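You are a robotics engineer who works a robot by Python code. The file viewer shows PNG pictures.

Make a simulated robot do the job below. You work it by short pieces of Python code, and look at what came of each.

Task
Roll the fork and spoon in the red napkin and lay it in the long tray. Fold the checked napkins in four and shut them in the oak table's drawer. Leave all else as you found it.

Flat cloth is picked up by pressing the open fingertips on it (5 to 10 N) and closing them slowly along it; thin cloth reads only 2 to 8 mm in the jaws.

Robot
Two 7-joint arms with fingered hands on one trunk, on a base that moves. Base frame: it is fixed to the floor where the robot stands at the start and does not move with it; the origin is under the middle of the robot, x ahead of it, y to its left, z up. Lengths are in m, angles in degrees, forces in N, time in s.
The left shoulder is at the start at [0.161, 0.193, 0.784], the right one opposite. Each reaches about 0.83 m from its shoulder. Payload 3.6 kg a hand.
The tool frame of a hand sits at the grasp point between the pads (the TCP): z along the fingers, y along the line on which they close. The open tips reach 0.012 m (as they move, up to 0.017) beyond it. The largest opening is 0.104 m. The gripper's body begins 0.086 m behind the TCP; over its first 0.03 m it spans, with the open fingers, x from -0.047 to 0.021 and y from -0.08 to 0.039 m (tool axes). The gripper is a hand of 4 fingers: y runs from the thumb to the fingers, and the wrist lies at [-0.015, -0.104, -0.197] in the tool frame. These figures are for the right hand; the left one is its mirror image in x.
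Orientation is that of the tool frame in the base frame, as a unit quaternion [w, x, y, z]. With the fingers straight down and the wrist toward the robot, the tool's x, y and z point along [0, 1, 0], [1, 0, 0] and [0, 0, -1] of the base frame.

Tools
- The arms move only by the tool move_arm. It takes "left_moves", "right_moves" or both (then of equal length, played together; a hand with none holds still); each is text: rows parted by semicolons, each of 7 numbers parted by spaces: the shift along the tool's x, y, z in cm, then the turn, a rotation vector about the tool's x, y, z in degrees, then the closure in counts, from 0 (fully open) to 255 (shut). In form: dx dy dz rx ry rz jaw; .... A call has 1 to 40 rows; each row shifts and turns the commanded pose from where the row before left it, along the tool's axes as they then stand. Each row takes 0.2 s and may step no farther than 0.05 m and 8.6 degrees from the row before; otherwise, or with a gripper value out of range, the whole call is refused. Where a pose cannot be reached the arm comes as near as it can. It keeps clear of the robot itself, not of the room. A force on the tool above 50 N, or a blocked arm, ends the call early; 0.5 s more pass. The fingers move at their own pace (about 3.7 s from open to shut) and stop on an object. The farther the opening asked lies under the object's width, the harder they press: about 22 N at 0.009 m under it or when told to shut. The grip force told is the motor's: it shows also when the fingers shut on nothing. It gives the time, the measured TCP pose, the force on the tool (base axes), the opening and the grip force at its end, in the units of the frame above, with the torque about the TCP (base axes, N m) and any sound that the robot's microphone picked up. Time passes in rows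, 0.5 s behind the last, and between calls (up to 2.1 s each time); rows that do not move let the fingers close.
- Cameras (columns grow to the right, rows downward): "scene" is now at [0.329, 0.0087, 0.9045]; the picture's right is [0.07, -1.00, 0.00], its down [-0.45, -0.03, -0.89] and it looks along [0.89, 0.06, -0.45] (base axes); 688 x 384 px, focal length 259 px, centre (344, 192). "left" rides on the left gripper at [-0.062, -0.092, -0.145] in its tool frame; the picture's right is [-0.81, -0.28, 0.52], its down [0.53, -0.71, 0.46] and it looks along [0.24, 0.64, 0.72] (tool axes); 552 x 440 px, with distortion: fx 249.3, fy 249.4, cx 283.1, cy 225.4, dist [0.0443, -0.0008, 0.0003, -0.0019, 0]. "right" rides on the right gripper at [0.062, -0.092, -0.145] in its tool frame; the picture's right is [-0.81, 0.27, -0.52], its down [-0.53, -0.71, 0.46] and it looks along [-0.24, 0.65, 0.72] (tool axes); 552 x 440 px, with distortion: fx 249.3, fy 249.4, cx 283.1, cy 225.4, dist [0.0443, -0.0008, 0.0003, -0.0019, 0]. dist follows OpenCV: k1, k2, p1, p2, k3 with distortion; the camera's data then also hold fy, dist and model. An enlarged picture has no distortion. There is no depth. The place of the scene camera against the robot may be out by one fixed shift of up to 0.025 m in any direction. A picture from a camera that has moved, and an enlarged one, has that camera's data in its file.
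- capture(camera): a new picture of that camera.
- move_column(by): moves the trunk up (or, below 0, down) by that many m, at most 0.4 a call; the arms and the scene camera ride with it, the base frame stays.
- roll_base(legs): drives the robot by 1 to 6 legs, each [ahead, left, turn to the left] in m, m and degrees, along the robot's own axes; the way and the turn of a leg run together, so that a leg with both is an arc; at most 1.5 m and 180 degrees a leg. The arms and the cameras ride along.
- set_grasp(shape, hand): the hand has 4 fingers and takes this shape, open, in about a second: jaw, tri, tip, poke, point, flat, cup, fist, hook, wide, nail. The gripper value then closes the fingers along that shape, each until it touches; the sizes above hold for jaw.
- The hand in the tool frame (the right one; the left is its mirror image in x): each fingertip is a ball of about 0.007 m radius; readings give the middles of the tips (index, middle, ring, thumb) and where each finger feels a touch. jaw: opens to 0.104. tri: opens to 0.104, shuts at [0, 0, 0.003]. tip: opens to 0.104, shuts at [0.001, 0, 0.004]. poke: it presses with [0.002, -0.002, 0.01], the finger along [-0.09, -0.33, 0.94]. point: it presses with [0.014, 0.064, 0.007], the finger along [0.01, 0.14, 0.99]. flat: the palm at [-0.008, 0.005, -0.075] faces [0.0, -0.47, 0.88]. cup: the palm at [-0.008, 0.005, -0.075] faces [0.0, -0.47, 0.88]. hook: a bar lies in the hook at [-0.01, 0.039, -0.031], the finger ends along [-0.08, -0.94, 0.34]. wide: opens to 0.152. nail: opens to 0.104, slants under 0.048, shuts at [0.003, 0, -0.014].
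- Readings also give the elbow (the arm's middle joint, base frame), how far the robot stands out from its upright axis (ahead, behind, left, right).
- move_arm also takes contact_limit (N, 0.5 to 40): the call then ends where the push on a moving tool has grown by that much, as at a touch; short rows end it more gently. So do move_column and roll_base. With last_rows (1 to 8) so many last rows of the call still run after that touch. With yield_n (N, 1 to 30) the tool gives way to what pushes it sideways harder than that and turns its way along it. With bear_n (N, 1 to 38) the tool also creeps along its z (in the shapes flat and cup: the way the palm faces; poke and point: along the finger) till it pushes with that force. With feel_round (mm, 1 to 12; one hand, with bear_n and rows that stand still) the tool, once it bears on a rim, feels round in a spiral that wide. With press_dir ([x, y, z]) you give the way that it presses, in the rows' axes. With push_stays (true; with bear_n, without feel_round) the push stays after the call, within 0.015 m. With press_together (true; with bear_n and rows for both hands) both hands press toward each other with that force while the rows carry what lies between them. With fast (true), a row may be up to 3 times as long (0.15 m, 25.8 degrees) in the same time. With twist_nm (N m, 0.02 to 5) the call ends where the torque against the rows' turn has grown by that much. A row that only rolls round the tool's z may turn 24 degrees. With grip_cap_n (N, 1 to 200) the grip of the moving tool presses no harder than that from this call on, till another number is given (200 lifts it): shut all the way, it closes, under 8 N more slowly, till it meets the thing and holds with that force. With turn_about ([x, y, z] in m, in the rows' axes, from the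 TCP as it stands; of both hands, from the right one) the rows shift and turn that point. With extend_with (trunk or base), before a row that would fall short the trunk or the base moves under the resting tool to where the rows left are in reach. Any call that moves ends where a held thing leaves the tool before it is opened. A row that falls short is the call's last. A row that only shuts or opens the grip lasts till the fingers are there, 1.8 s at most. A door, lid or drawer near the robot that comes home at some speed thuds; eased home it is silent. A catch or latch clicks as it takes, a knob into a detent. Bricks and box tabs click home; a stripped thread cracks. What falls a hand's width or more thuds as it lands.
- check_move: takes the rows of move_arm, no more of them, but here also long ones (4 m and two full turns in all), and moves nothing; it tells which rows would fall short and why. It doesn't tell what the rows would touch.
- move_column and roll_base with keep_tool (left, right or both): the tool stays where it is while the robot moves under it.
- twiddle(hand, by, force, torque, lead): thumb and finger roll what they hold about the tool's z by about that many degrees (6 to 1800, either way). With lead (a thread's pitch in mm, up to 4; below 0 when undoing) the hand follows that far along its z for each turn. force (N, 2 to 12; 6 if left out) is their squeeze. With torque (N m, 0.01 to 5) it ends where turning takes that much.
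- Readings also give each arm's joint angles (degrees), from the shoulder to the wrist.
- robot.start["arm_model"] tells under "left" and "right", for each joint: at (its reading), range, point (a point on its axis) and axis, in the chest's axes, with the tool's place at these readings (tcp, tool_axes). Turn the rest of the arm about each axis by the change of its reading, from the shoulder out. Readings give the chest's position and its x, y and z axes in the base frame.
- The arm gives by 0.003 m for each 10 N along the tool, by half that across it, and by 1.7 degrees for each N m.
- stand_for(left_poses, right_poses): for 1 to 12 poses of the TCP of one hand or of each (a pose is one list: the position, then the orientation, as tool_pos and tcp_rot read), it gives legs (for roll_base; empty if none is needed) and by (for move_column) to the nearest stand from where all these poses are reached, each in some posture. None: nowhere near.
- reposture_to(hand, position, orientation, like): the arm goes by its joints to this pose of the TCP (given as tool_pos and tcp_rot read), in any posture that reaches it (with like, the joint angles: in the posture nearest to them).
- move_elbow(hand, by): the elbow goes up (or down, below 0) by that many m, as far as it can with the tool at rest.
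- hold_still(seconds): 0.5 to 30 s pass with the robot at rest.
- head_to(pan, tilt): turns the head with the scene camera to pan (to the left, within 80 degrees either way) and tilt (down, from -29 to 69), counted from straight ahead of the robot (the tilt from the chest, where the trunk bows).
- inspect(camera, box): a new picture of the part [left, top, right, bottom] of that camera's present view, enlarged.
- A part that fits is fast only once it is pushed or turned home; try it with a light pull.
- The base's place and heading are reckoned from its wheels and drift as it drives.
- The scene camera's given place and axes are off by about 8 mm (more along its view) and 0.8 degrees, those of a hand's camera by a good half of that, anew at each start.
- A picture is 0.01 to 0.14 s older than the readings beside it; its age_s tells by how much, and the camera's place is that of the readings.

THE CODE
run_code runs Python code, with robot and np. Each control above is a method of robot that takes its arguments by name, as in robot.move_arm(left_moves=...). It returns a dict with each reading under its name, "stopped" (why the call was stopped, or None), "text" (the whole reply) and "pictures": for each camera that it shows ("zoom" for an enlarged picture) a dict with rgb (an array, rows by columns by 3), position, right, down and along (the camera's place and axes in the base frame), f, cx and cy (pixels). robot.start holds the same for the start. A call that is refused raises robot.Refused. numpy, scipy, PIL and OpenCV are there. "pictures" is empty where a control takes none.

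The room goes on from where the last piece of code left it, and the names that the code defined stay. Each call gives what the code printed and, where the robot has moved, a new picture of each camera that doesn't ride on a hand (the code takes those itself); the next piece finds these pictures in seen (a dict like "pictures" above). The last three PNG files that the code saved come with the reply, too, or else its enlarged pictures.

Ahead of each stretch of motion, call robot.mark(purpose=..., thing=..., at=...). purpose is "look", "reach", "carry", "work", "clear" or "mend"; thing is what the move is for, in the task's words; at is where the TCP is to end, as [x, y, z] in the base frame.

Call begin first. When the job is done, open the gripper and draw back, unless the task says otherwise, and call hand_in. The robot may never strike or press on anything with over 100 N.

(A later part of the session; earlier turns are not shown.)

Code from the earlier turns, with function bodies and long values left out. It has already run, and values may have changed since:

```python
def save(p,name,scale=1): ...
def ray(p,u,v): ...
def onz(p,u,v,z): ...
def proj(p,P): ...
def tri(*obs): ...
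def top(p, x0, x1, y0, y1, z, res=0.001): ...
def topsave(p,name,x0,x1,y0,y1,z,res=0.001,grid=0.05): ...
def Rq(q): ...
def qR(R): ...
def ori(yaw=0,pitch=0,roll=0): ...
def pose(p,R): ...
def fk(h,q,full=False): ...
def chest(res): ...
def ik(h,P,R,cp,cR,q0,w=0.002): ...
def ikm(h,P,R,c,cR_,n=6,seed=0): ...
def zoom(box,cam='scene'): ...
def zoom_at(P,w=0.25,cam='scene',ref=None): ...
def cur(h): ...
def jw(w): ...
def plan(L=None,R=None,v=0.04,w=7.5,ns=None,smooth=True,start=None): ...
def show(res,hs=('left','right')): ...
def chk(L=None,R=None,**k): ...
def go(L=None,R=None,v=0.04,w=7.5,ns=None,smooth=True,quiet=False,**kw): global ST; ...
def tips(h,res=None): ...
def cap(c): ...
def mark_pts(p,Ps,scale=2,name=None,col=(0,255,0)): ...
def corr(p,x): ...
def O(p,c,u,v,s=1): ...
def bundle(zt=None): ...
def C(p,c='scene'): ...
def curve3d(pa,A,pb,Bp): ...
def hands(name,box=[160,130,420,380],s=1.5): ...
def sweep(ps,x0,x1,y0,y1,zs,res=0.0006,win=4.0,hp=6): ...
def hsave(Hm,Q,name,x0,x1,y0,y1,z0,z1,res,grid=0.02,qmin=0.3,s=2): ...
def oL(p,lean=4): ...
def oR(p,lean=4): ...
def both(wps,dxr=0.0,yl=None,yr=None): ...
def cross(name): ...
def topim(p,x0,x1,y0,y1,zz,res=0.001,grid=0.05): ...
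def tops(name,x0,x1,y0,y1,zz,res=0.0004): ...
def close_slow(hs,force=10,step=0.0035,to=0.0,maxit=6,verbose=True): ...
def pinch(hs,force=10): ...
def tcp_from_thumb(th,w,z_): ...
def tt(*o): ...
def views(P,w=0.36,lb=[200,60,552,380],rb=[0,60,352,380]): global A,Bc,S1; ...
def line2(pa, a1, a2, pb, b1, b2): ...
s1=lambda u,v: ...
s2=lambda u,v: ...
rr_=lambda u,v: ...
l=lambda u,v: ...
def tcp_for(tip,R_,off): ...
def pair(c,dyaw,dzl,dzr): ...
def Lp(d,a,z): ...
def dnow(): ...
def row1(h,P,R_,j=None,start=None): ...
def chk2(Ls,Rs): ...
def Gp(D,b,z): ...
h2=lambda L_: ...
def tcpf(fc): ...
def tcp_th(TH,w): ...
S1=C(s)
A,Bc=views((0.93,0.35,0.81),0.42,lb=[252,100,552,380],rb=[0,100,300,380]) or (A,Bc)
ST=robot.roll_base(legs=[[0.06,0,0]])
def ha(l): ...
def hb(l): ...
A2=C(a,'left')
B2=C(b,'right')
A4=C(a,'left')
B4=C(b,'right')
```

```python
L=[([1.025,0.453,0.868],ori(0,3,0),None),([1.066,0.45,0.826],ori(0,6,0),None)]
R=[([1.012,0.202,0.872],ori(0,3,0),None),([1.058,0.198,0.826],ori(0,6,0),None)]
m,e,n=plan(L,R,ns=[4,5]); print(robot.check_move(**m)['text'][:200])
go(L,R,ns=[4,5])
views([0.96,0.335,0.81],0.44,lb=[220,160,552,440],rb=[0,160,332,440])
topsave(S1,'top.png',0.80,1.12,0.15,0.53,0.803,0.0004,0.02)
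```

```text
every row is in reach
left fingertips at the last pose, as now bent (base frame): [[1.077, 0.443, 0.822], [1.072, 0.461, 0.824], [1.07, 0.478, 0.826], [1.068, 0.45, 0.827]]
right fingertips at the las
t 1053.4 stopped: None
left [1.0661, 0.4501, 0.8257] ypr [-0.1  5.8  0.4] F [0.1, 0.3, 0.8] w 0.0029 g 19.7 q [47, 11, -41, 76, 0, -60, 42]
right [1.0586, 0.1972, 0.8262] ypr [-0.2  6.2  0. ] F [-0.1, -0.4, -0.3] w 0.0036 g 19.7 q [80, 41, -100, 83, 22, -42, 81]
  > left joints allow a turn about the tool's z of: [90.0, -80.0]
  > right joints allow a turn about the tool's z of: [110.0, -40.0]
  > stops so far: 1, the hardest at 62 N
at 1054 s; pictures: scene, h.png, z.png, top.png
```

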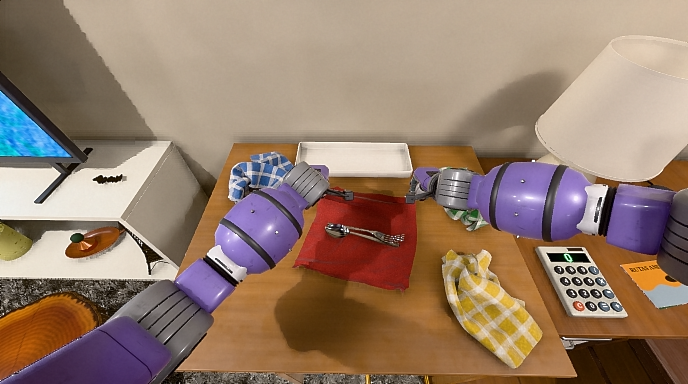

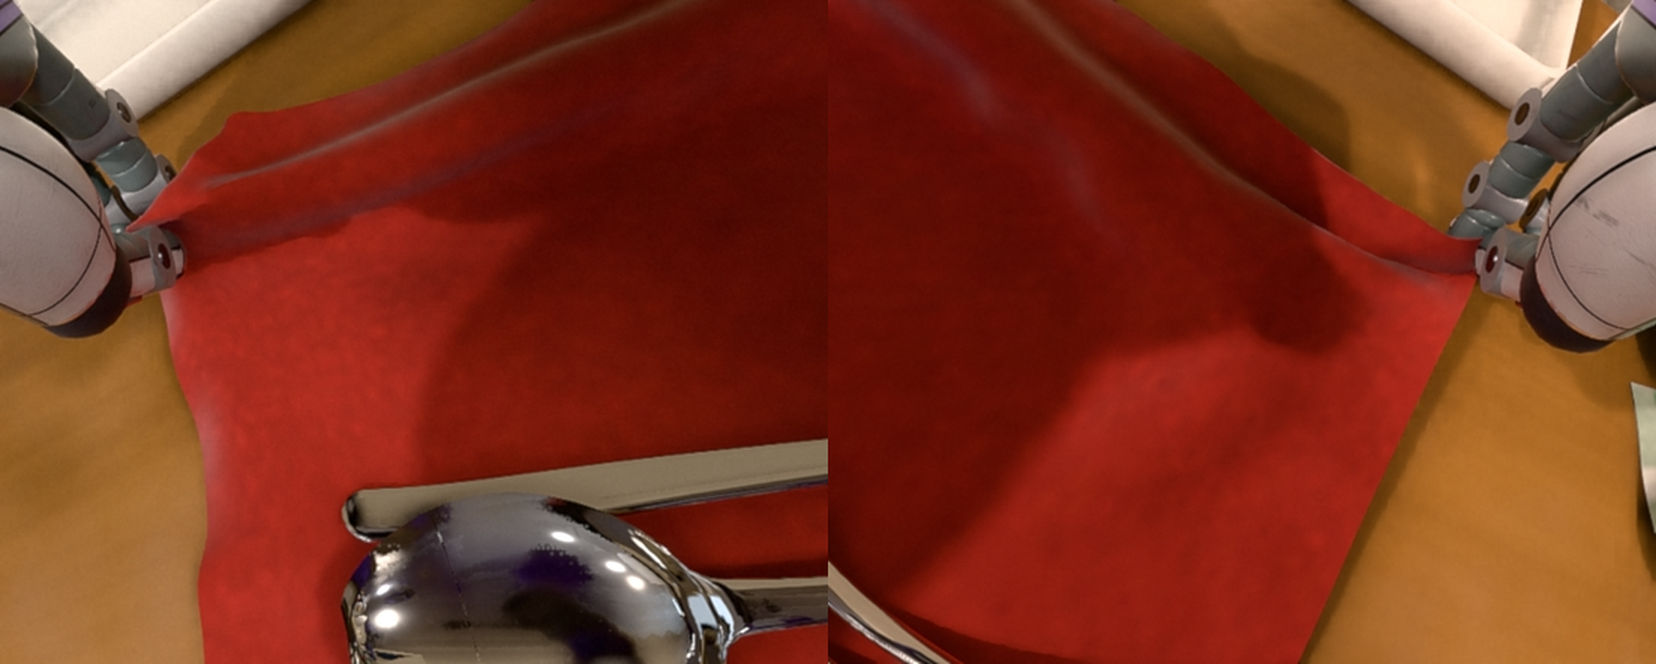

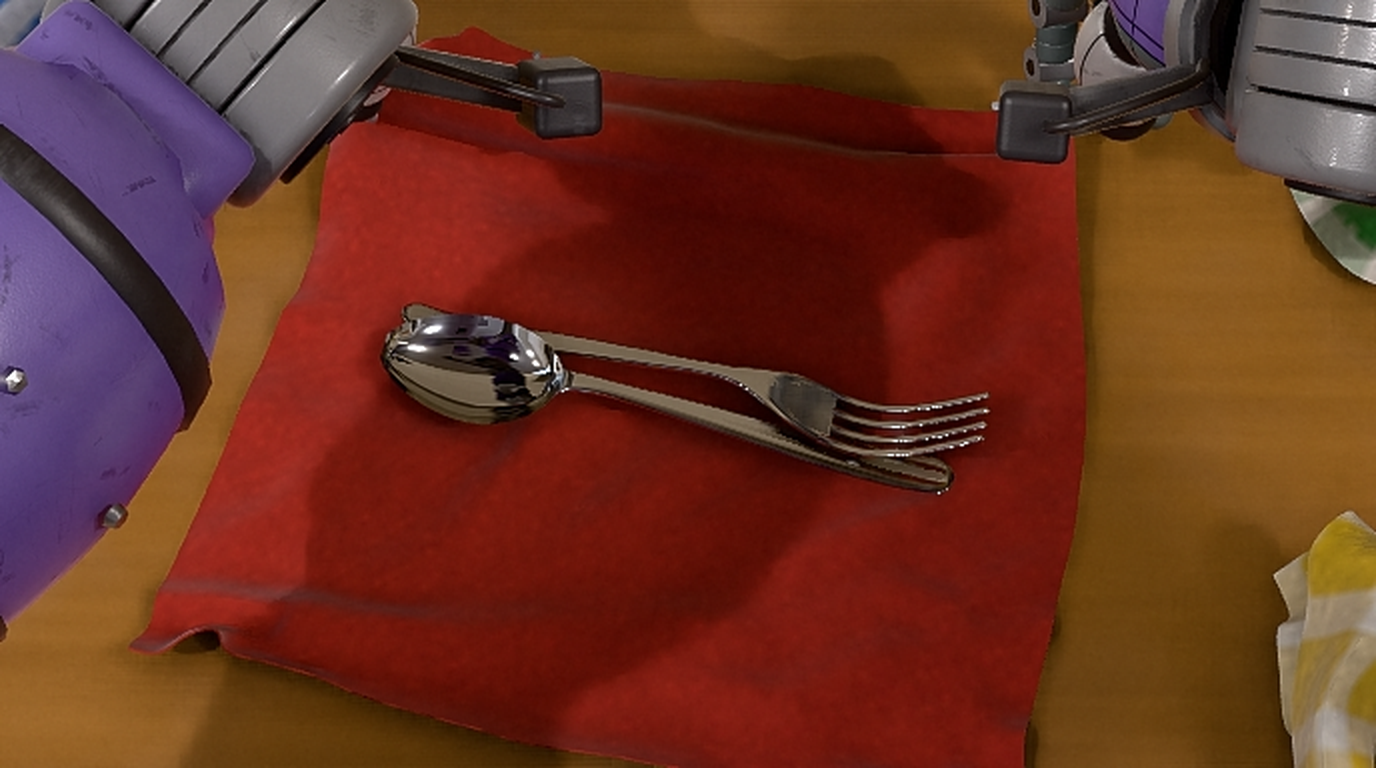

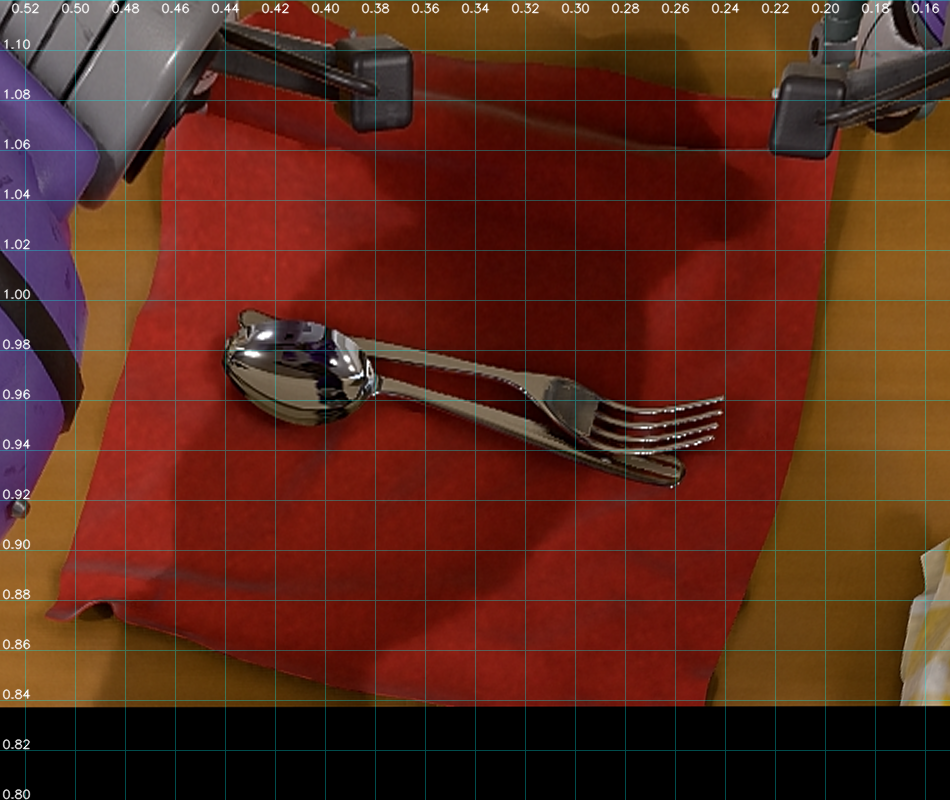

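```python
robot.mark(purpose='clear',thing='red napkin (far corners)',at=[1.05,0.18,0.85])
L=[([1.068,0.45,0.816],ori(0,4,0),None),([1.068,0.451,0.817],None,jw(0.024)),([1.072,0.478,0.83],None,None),([1.04,0.49,0.872],ori(-5,0,0),jw(0.03))]
R=[([1.064,0.196,0.816],ori(0,4,0),None),([1.064,0.195,0.817],None,jw(0.024)),([1.064,0.18,0.835],None,None),([1.02,0.195,0.875],ori(-5,0,0),jw(0.03))]
go(L,R,ns=[2,4,3,3],quiet=True)
robot.mark(purpose='reach',thing='red napkin (near corners)',at=[0.838,0.272,0.845])
L=[([0.93,0.482,0.872],ori(-11,-0.5,0),None),([0.876,0.476,0.848],None,None)]
R=[([0.90,0.25,0.872],ori(-11,-0.5,0),None),([0.838,0.272,0.848],None,None)]
m,e,n=plan(L,R,ns=[4,4]); print(robot.check_move(**m)['text'][:100])
go(L,R,ns=[4,4])
views([0.96,0.345,0.81],0.44,lb=[200,100,552,400],rb=[0,100,352,400])
topsave(S1,'top.png',0.80,1.13,0.15,0.53,0.803,0.0004,0.02)
```

```text
every row is in reach
left fingertips at the last pose, as now bent (base frame): [[0.896, 0.466, 0.
t 1059.6 stopped: None
left [0.8757, 0.4757, 0.849] ypr [-11.1  -0.7  -0.3] F [0.5, 0.6, 0.5] w 0.0283 g 0.0 q [26, 30, -41, 121, 7, -76, 39]
right [0.8373, 0.2716, 0.8485] ypr [-10.9  -0.6  -0.1] F [0.0, -0.9, -0.2] w 0.0281 g 0.0 q [75, 44, -107, 127, 12, -87, 109]
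  > left joints allow a turn about the tool's z of: [230.0, -80.0]
  > right joints allow a turn about the tool's z of: [70.0, -80.0]
  > stops so far: 1, the hardest at 62 N
at 1060 s; pictures: scene, h.png, z.png, top.png
```

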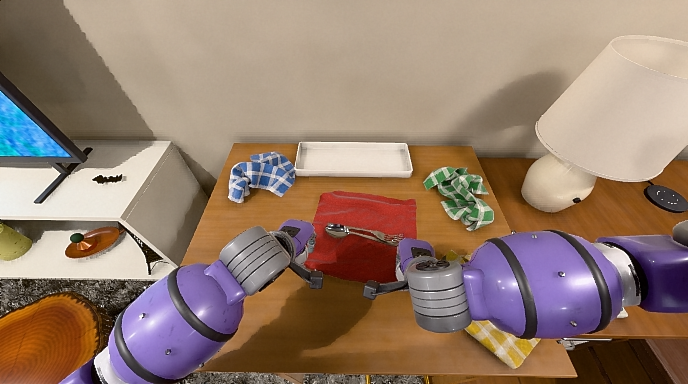

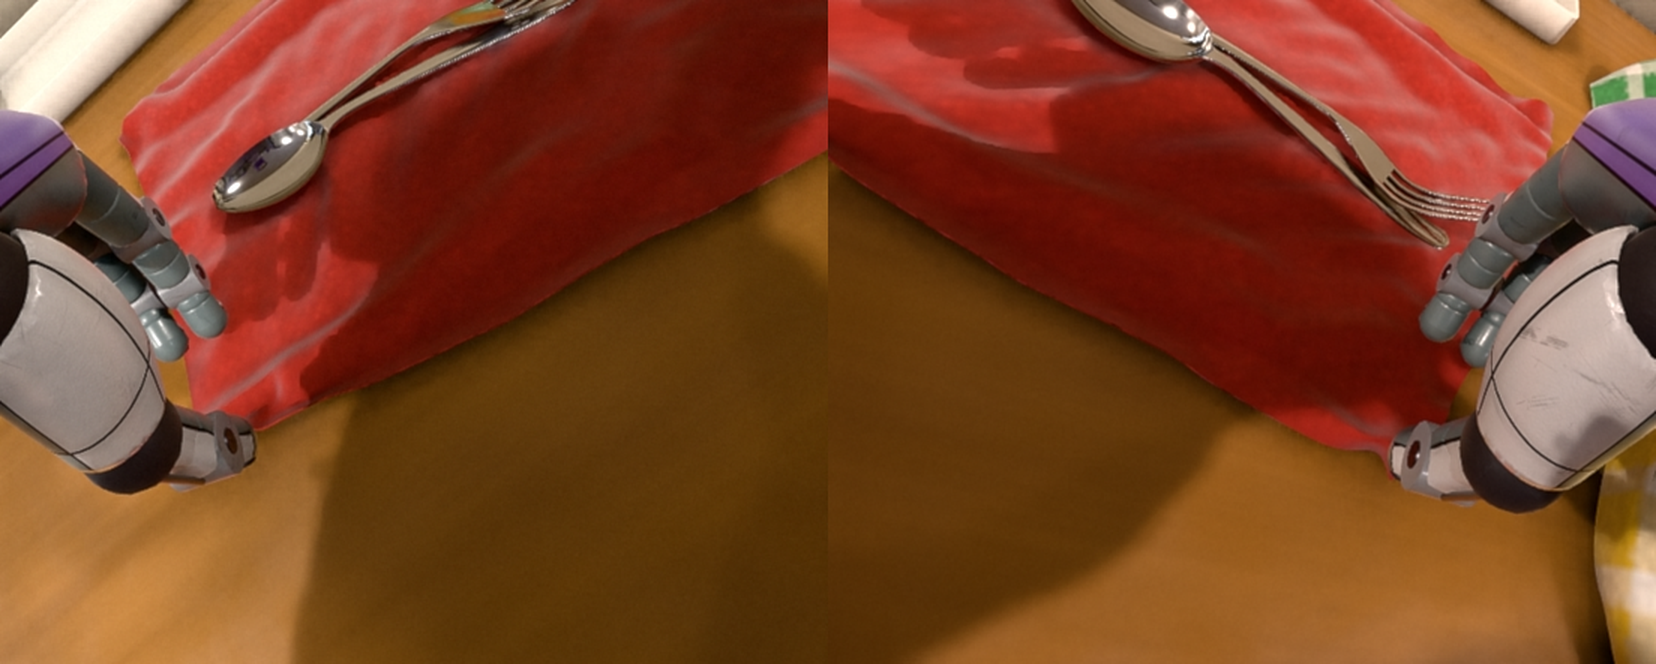

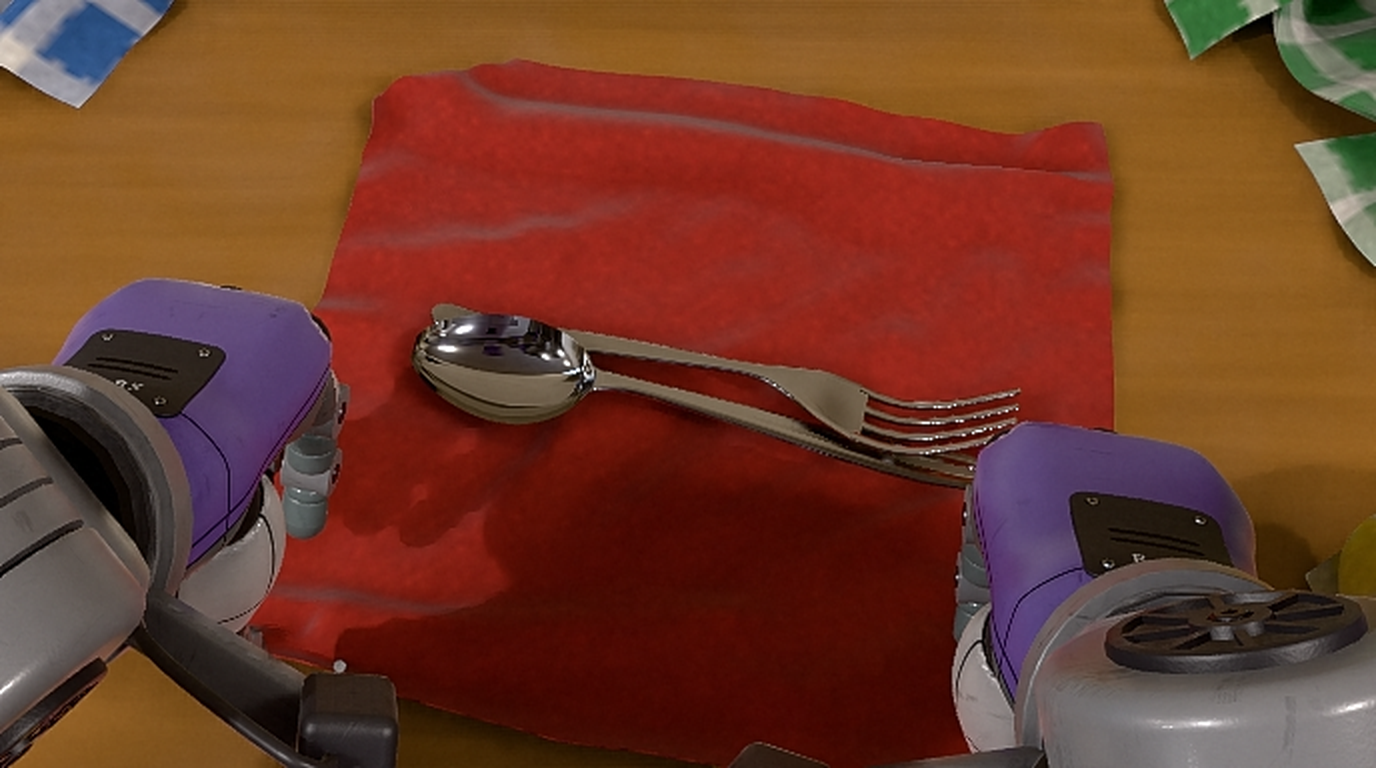

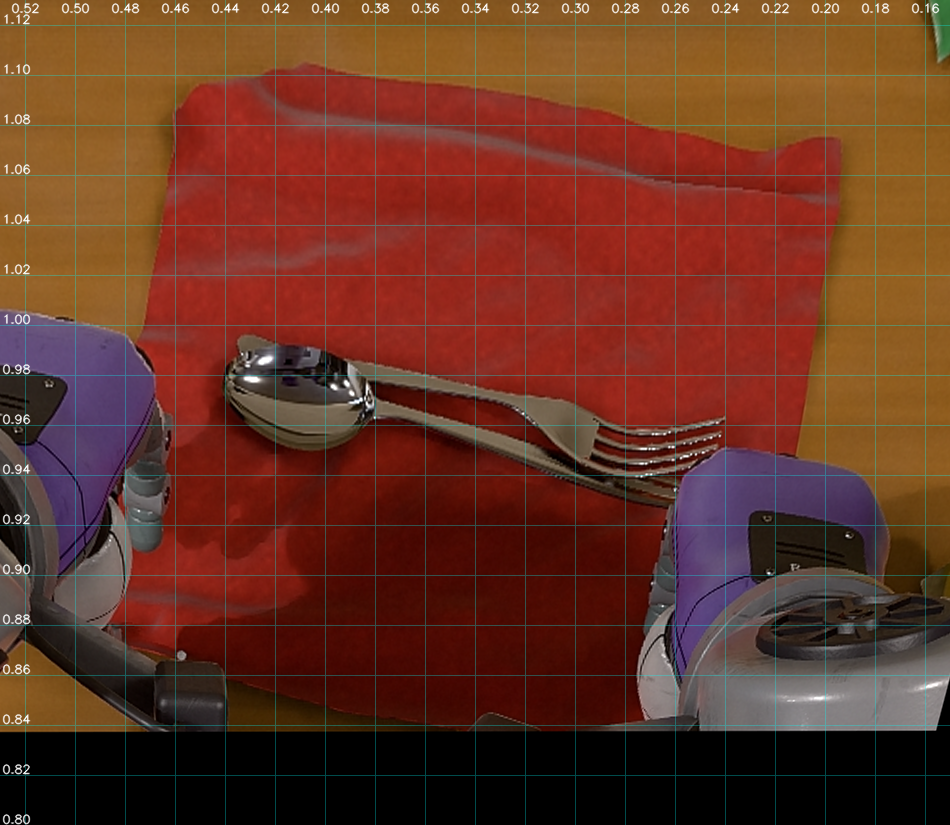

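```python
for uv in [(260,428),(310,405),(400,372),(600,262),(820,160)]:
    print('L',uv,onz(A,uv[0]/1.5,uv[1]/1.5,0.803).round(3))
for uv in [(830,165),(1000,270),(1200,375),(1330,447),(1380,452),(1395,478),(1450,415),(1465,370)]:
    print('R',uv,onz(Bc,(uv[0]-828)/1.5,uv[1]/1.5,0.803).round(3))
```

```text
L (260, 428) [0.873 0.481 0.803]
L (310, 405) [0.867 0.461 0.803]
L (400, 372) [0.855 0.428 0.803]
L (600, 262) [0.84  0.359 0.803]
L (820, 160) [0.824 0.301 0.803]
R (830, 165) [0.86  0.446 0.803]
R (1000, 270) [0.846 0.397 0.803]
R (1200, 375) [0.834 0.335 0.803]
R (1330, 447) [0.823 0.287 0.803]
R (1380, 452) [0.826 0.269 0.803]
R (1395, 478) [0.819 0.261 0.803]
R (1450, 415) [0.848 0.242 0.803]
R (1465, 370) [0.87  0.237 0.803]
at 1060 s; pictures: none, as the robot has not moved
```

```python
U=np.array([np.cos(np.radians(-11)),np.sin(np.radians(-11)),0]); V=np.array([-U[1],U[0],0])
pl=np.array([0.872,0.480,0.8165])+U*0.011; pr=np.array([0.823,0.274,0.8165])+U*0.011
robot.mark(purpose='reach',thing='red napkin (near corners)',at=pr.tolist())
go([(pl+[0,0,0.012],None,jw(0.03)),(pl,None,None)],[(pr+[0,0,0.012],None,jw(0.03)),(pr,None,None)],ns=[2,2],quiet=True)
hands('h0.png',[200,160,420,360],1.5)
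robot.mark(purpose='work',thing='red napkin (pinch the near hem)',at=pr.tolist())
pinch(['left','right'],6)
hands('h.png',[220,200,400,360],1.5)
```

```text
t 1067.0 stopped: None
left [0.8826, 0.4775, 0.8117] ypr [-11.2  -0.6  -0.4] F [0.5, -0.7, 5.1] w 0.0048 g 22.0 q [24, 30, -42, 114, 6, -68, 39]
right [0.8348, 0.2721, 0.8104] ypr [-10.7  -0.5  -0. ] F [0.0, -0.5, 5.4] w 0.0029 g 21.8 q [70, 42, -108, 121, 7, -83, 110]
  > left_mean force: [0.06, -0.06, 6.06]
  > right_mean force: [0.39, -0.83, 4.54]
  > left joints allow a turn about the tool's z of: [230.0, -80.0]
  > right joints allow a turn about the tool's z of: [80.0, -90.0]
  > stops so far: 1, the hardest at 62 N
[[-0.0047, 0.0099, 0.0028], [0.0098, 0.0078, 0.002], [0.0279, 0.0056, -0.0001], [0.0003, -0.0038, 0.0012]]
[[0.0061, 0.0056, 0.0018], [-0.0114, 0.0073, 0.0024], [-0.0285, 0.0045, 0.0002], [-0.0019, 0.0025, -0.0023]]
at 1067 s; pictures: scene, h0.png, h.png
```

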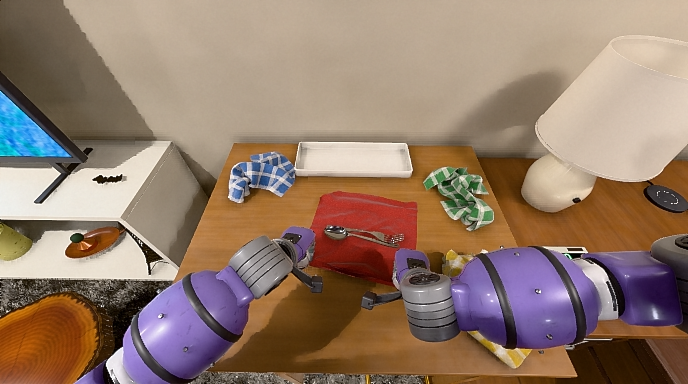

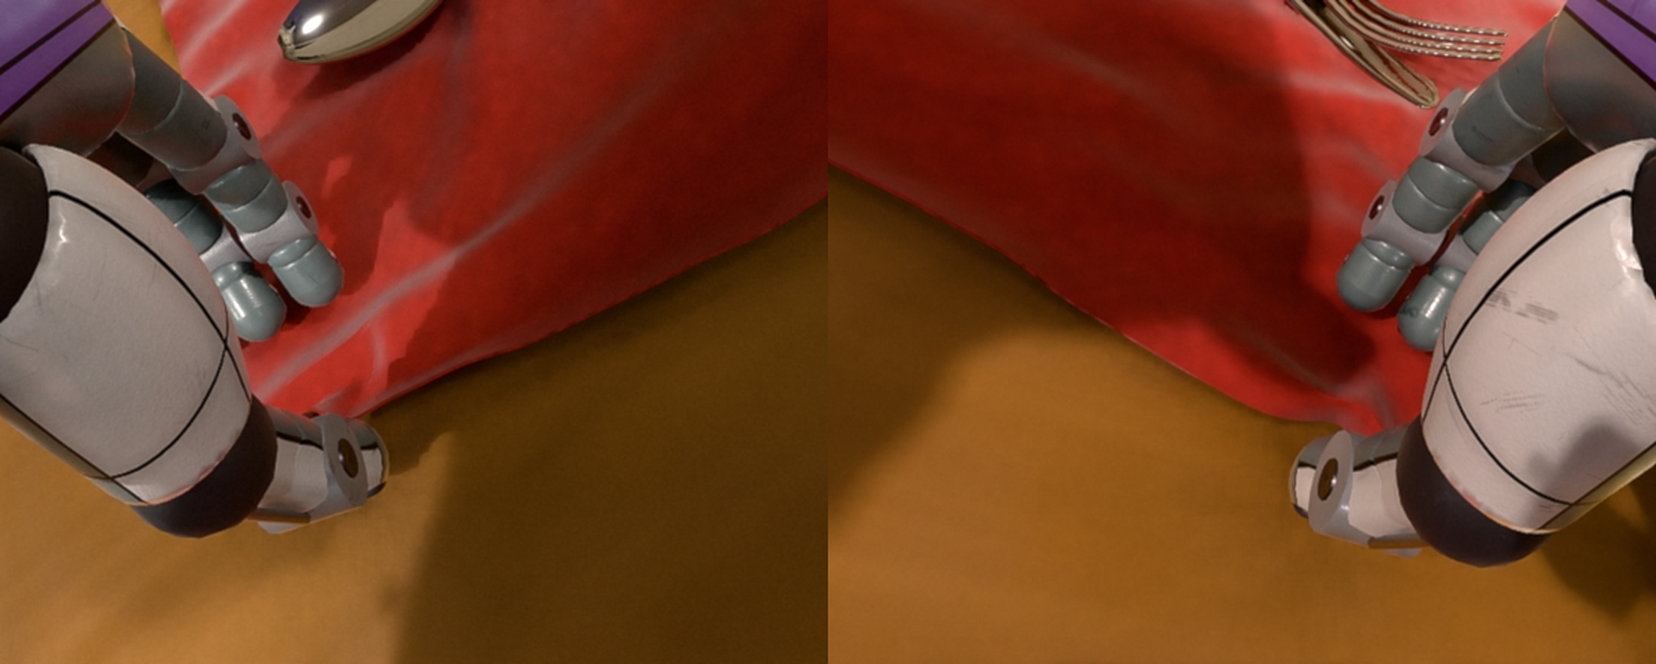

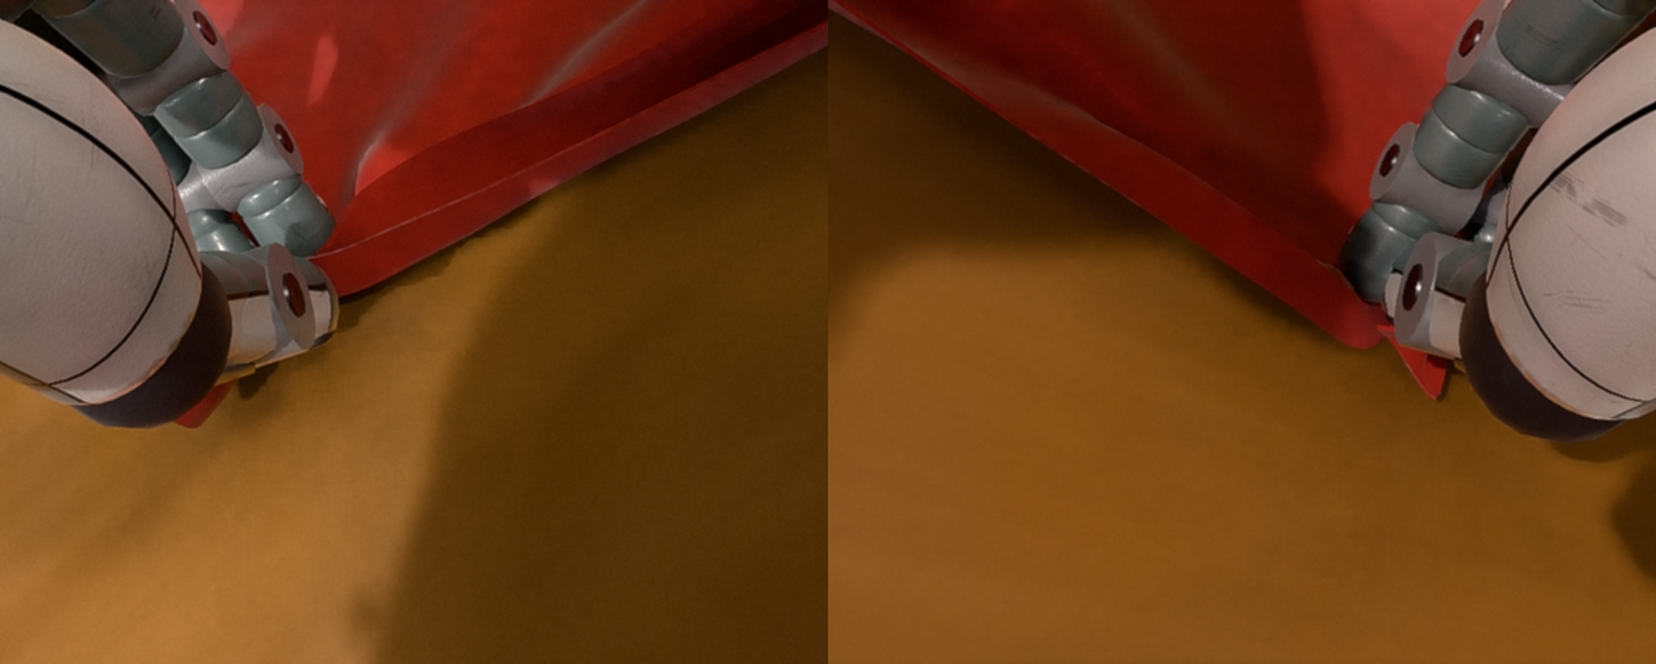

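```python
c0=np.array([0.96,0.34,0])
def uv(u,v,z): return c0+U*u+V*v+np.array([0,0,z])
def touv(p): d=np.array(p)-c0; return np.round([d@U,d@V,p[2]],4)
print(touv(cur('left')[0]),touv(cur('right')[0]))
vl=touv(cur('left')[0])[1]; vr=touv(cur('right')[0])[1]
robot.mark(purpose='work',thing='red napkin (fold the near part over fork and spoon)',at=uv(0.02,vr-0.012,0.825).tolist())
go([(uv(-0.101,vl,0.822),None,255),(uv(-0.082,vl-0.003,0.852),None,None),(uv(-0.04,vl-0.006,0.872),None,None)],
   [(uv(-0.108,vr,0.821),None,255),(uv(-0.087,vr-0.003,0.854),None,None),(uv(-0.04,vr-0.006,0.877),None,None)],ns=[3,3,3],grip_cap_n=20)
views([0.96,0.345,0.81],0.40,lb=[200,100,552,400],rb=[0,100,352,400])
topsave(S1,'top.png',0.84,1.13,0.15,0.53,0.806,0.0004,0.02)
```

```text
[-0.1022  0.1202  0.8117] [-0.1099 -0.0905  0.8104]
t 1068.3 stopped: stopped in row 5 (right hand): the held thing left the tool; the commanded pose is now the measured one
left [0.8877, 0.4765, 0.8284] ypr [-11.1  -0.7  -0.3] F [0.6, 0.9, 0.3] w 0.0028 g 19.4 q [26, 29, -41, 115, 7, -72, 38]
right [0.8402, 0.27, 0.8284] ypr [-10.8  -0.7  -0.1] F [-0.1, -0.9, -0.4] w 0.0008 g 20.2 q [72, 43, -106, 124, 10, -84, 108]
  > left joints allow a turn about the tool's z of: [230.0, -80.0]
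  > right joints allow a turn about the tool's z of: [80.0, -80.0]
  > stops so far: 1, the hardest at 62 N
  > stopped in row 5 (right hand): the held thing left the tool; the commanded pose is now the measured one
at 1069 s; pictures: scene, h.png, z.png, top.png
```

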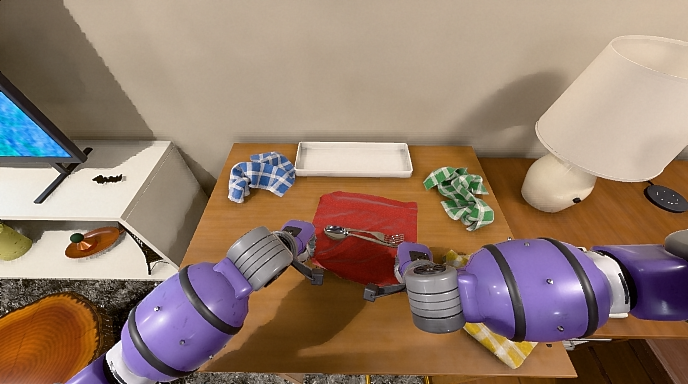

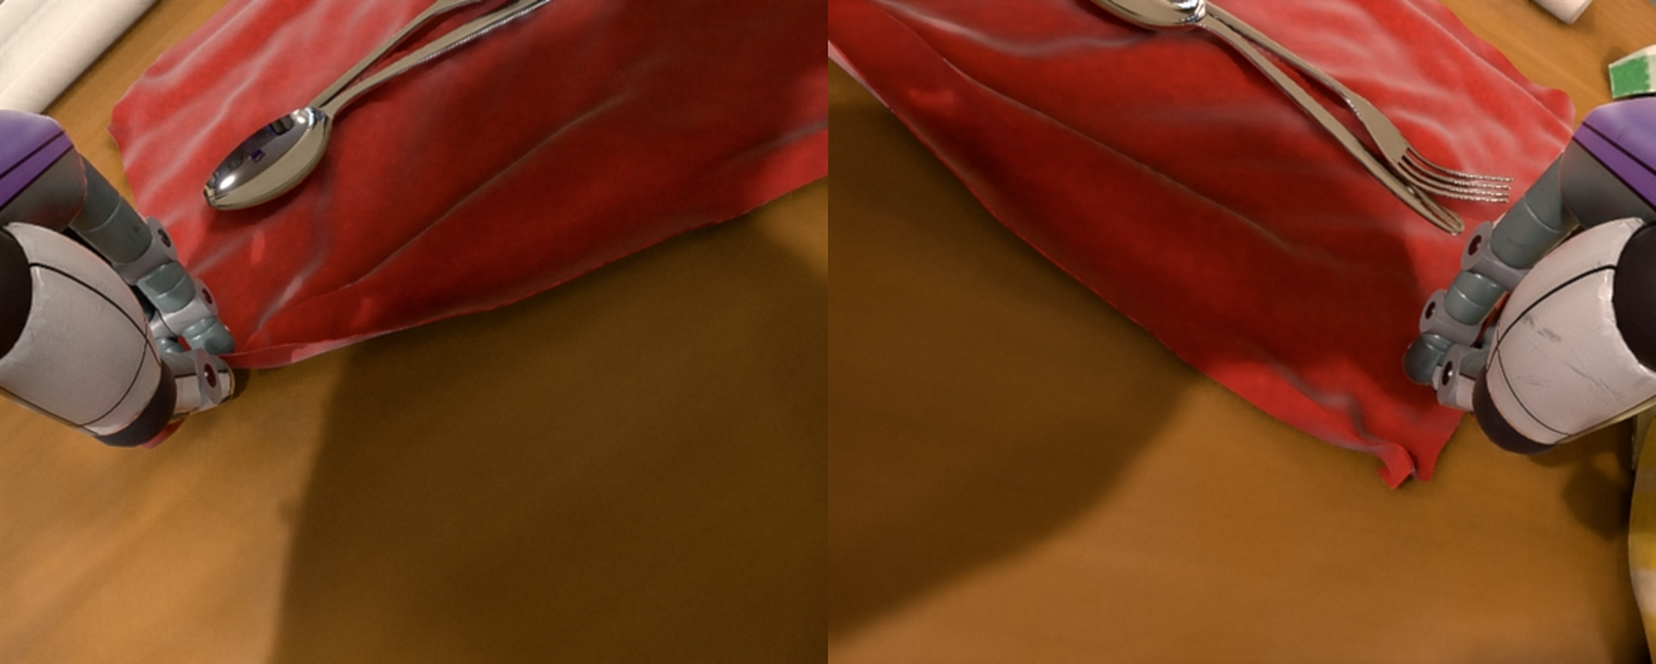

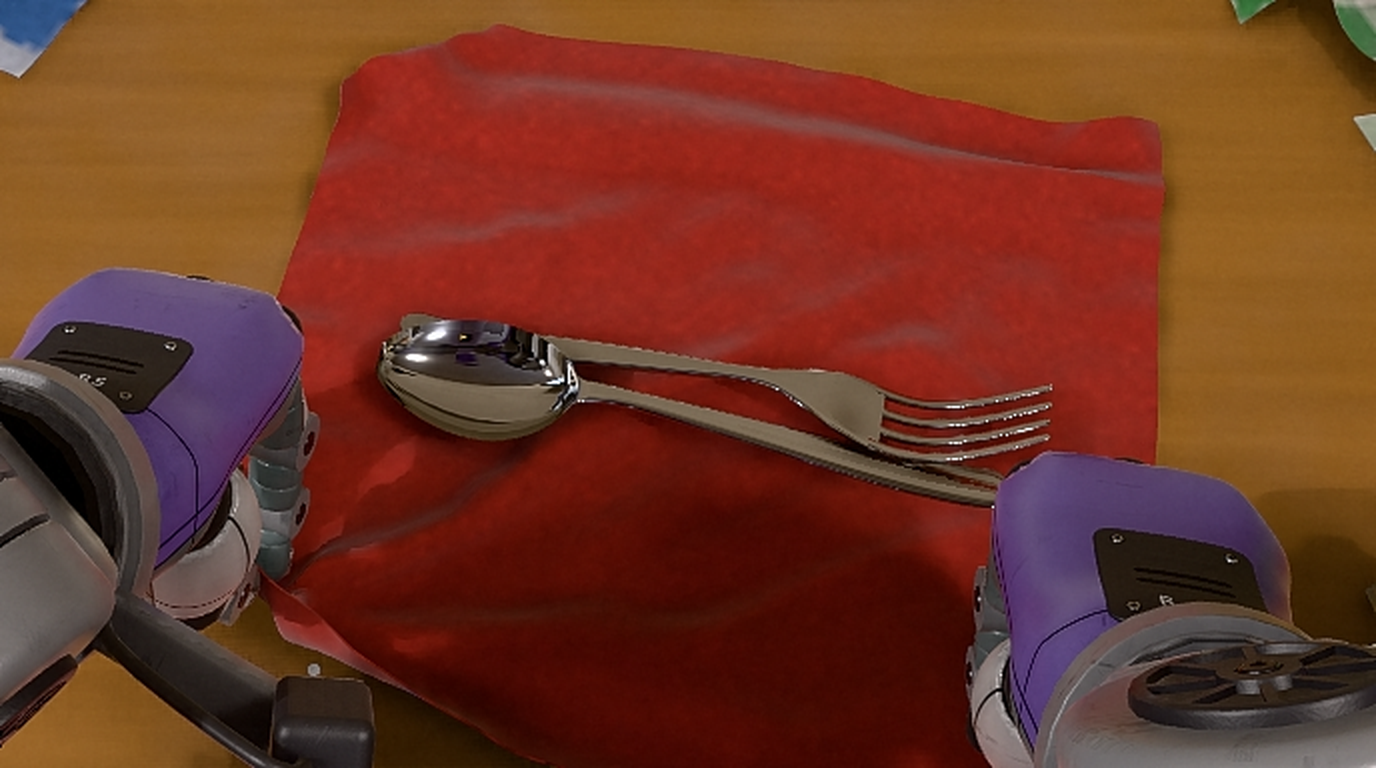

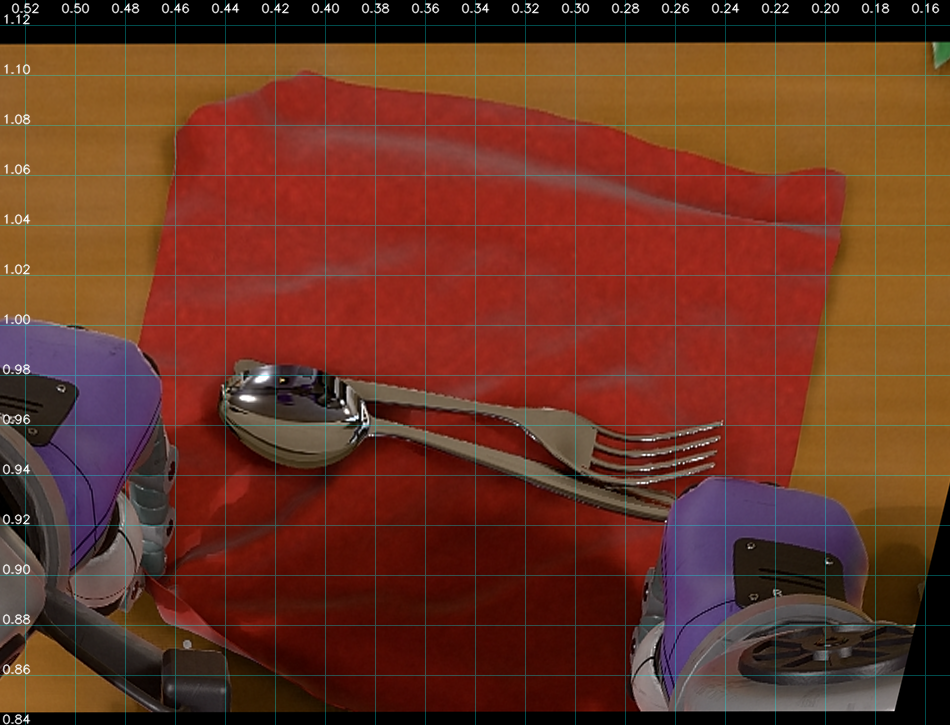

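```python
for uv_ in [(1000,220),(1150,330),(1300,430),(1380,462),(1395,488),(1428,478),(1455,420)]:
    print('R',uv_,onz(Bc,(uv_[0]-828)/1.5,uv_[1]/1.5,0.803).round(3))
hp=onz(Bc,(1345-828)/1.5,448/1.5,0.803); print(hp)
pr=np.array([hp[0],hp[1],0.8165])+U*0.024
robot.mark(purpose='mend',thing='red napkin (near right corner slipped)',at=pr.tolist())
go(R=[(pr+[0,0,0.013],None,jw(0.038)),(pr+[0,0,0.010],None,None),(pr,None,None)],ns=[4,3,2],quiet=True)
hands('h0.png',[200,160,420,360],1.5)
pinch(['right'],7)
hands('h.png',[220,200,400,360],1.5)
```

```text
R (1000, 220) [0.854 0.397 0.803]
R (1150, 330) [0.837 0.351 0.803]
R (1300, 430) [0.822 0.302 0.803]
R (1380, 462) [0.819 0.274 0.803]
R (1395, 488) [0.813 0.268 0.803]
R (1428, 478) [0.819 0.257 0.803]
R (1455, 420) [0.841 0.249 0.803]
[0.8206 0.2867 0.803 ]
t 1077.0 stopped: None
right [0.8451, 0.2821, 0.8109] ypr [-10.9  -0.4   0. ] F [0.7, -1.7, 7.4] w 0.0057 g 21.6 q [69, 40, -105, 119, 8, -83, 109]
  > left_mean force: [0.56, 0.63, 0.17]
  > right_mean force: [0.75, -0.76, 6.76]
  > right joints allow a turn about the tool's z of: [80.0, -90.0]
  > stops so far: 1, the hardest at 62 N
[[0.0069, 0.0071, 0.0027], [-0.0109, 0.0087, 0.0022], [-0.0286, 0.0068, -0.0001], [-0.0004, -0.0001, 0.0001]]
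at 1077 s; pictures: scene, h0.png, h.png
```

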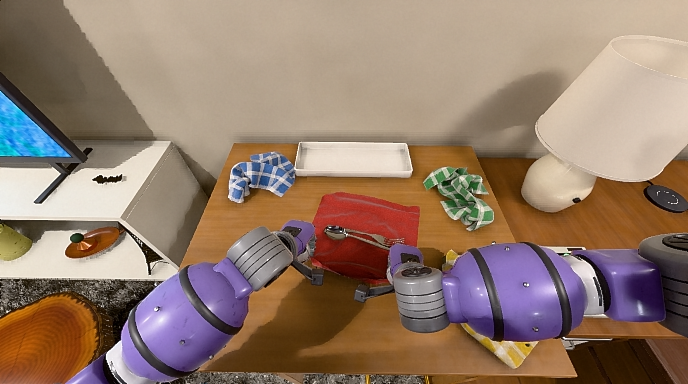

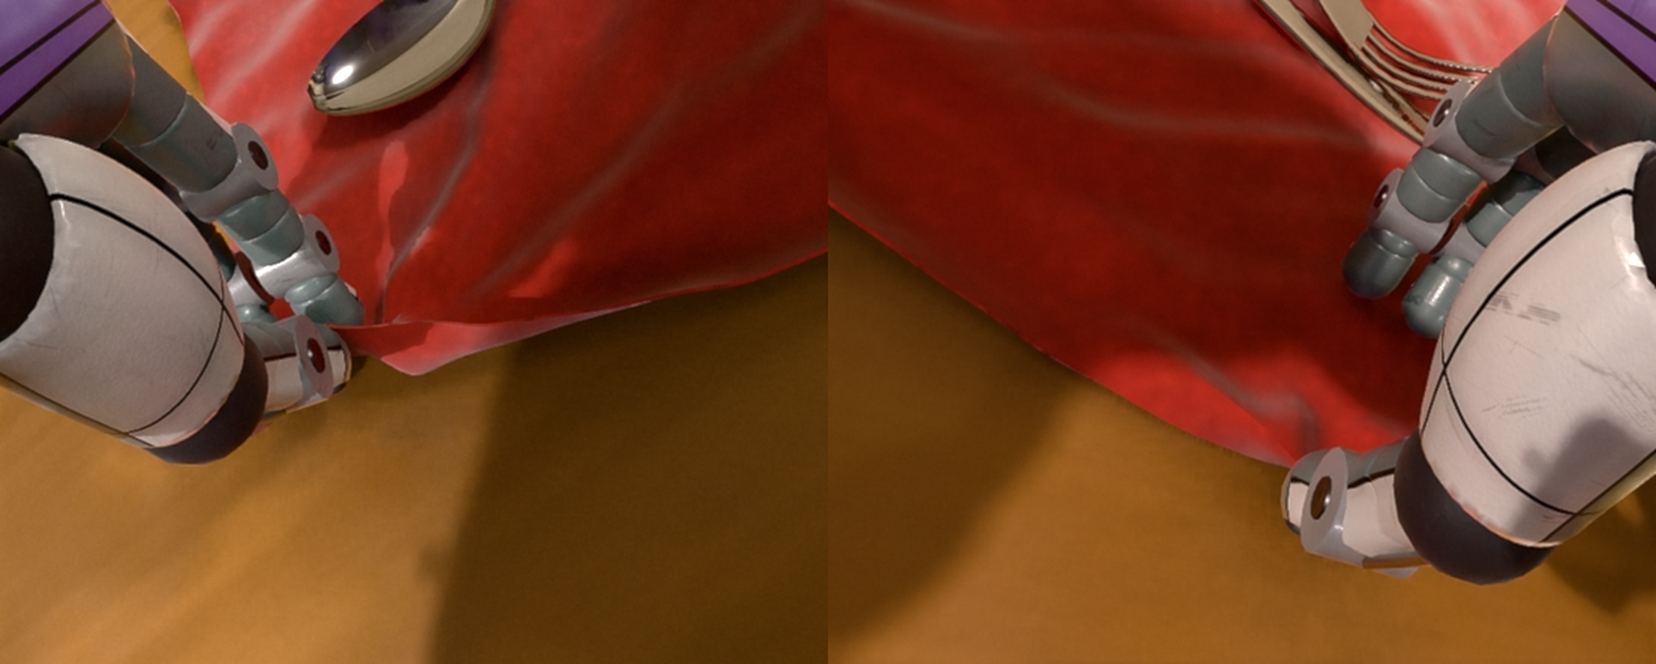

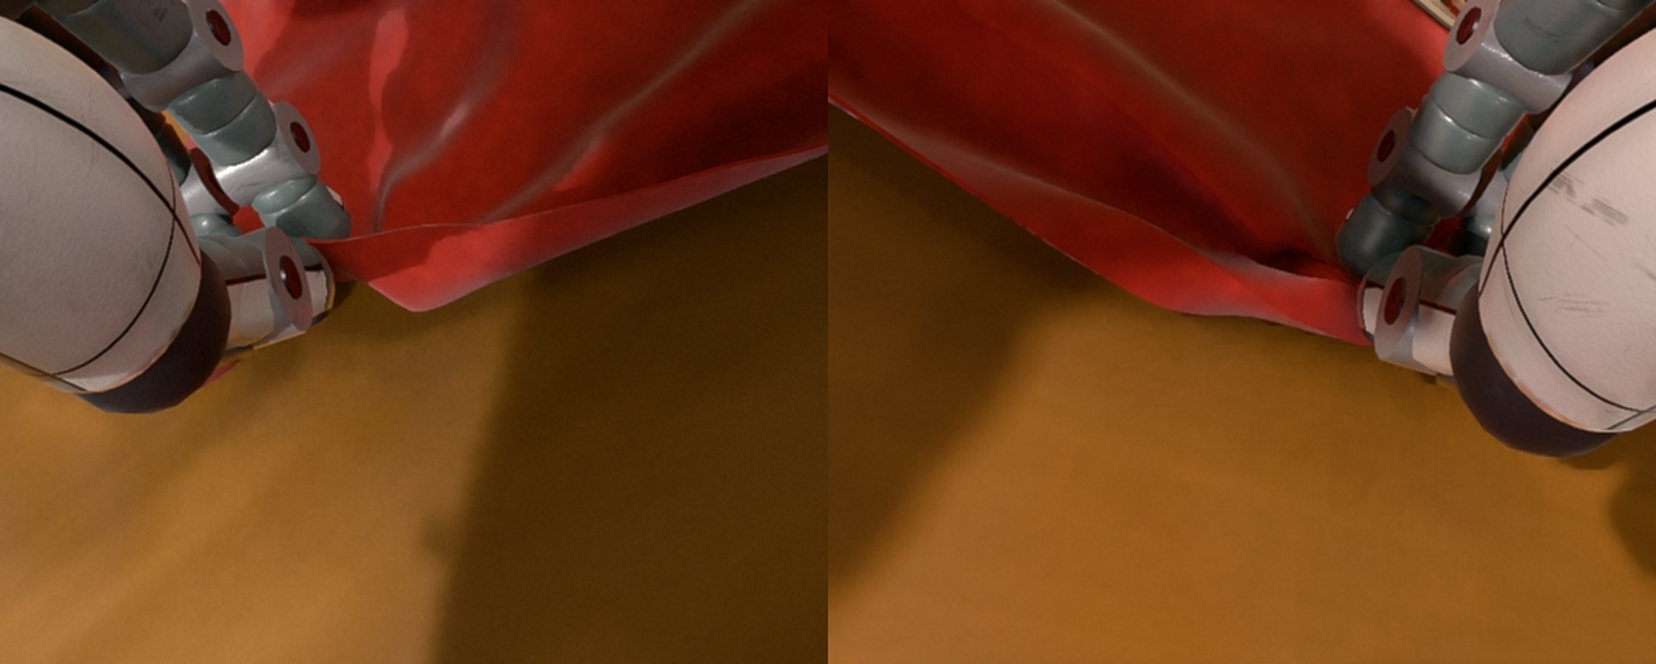

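```python
print(touv(cur('left')[0]),touv(cur('right')[0]))
ul,vl,_=touv(cur('left')[0]); ur,vr,_=touv(cur('right')[0])
robot.mark(purpose='work',thing='red napkin (fold the near part over fork and spoon)',at=uv(0.02,vr-0.012,0.825).tolist())
go([(uv(ul+0.001,vl,0.832),None,255),(uv(-0.08,vl-0.003,0.852),None,None),(uv(-0.045,vl-0.008,0.870),None,None)],
   [(uv(ur+0.001,vr,0.821),None,255),(uv(-0.084,vr-0.003,0.85),None,None),(uv(-0.05,vr-0.008,0.868),None,None)],ns=[3,3,3],grip_cap_n=20)
views([0.96,0.345,0.81],0.40,lb=[200,100,552,400],rb=[0,100,352,400])
topsave(S1,'top.png',0.84,1.13,0.15,0.53,0.806,0.0004,0.02)
```

```text
[-0.0972  0.12    0.8285] [-0.1017 -0.0788  0.8109]
t 1079.5 stopped: None
left [0.9375, 0.4584, 0.8703] ypr [-11.2  -0.8  -0.2] F [0.5, 0.5, 0.4] w 0.0024 g 19.9 q [36, 24, -40, 111, 12, -78, 35]
right [0.8939, 0.2647, 0.8654] ypr [-10.7  -0.7  -0.1] F [-0.1, -0.7, -0.3] w 0.0027 g 20.1 q [77, 44, -100, 121, 19, -81, 101]
  > left joints allow a turn about the tool's z of: [210.0, -70.0]
  > right joints allow a turn about the tool's z of: [90.0, -70.0]
  > stops so far: 1, the hardest at 62 N
at 1080 s; pictures: scene, h.png, z.png, top.png
```

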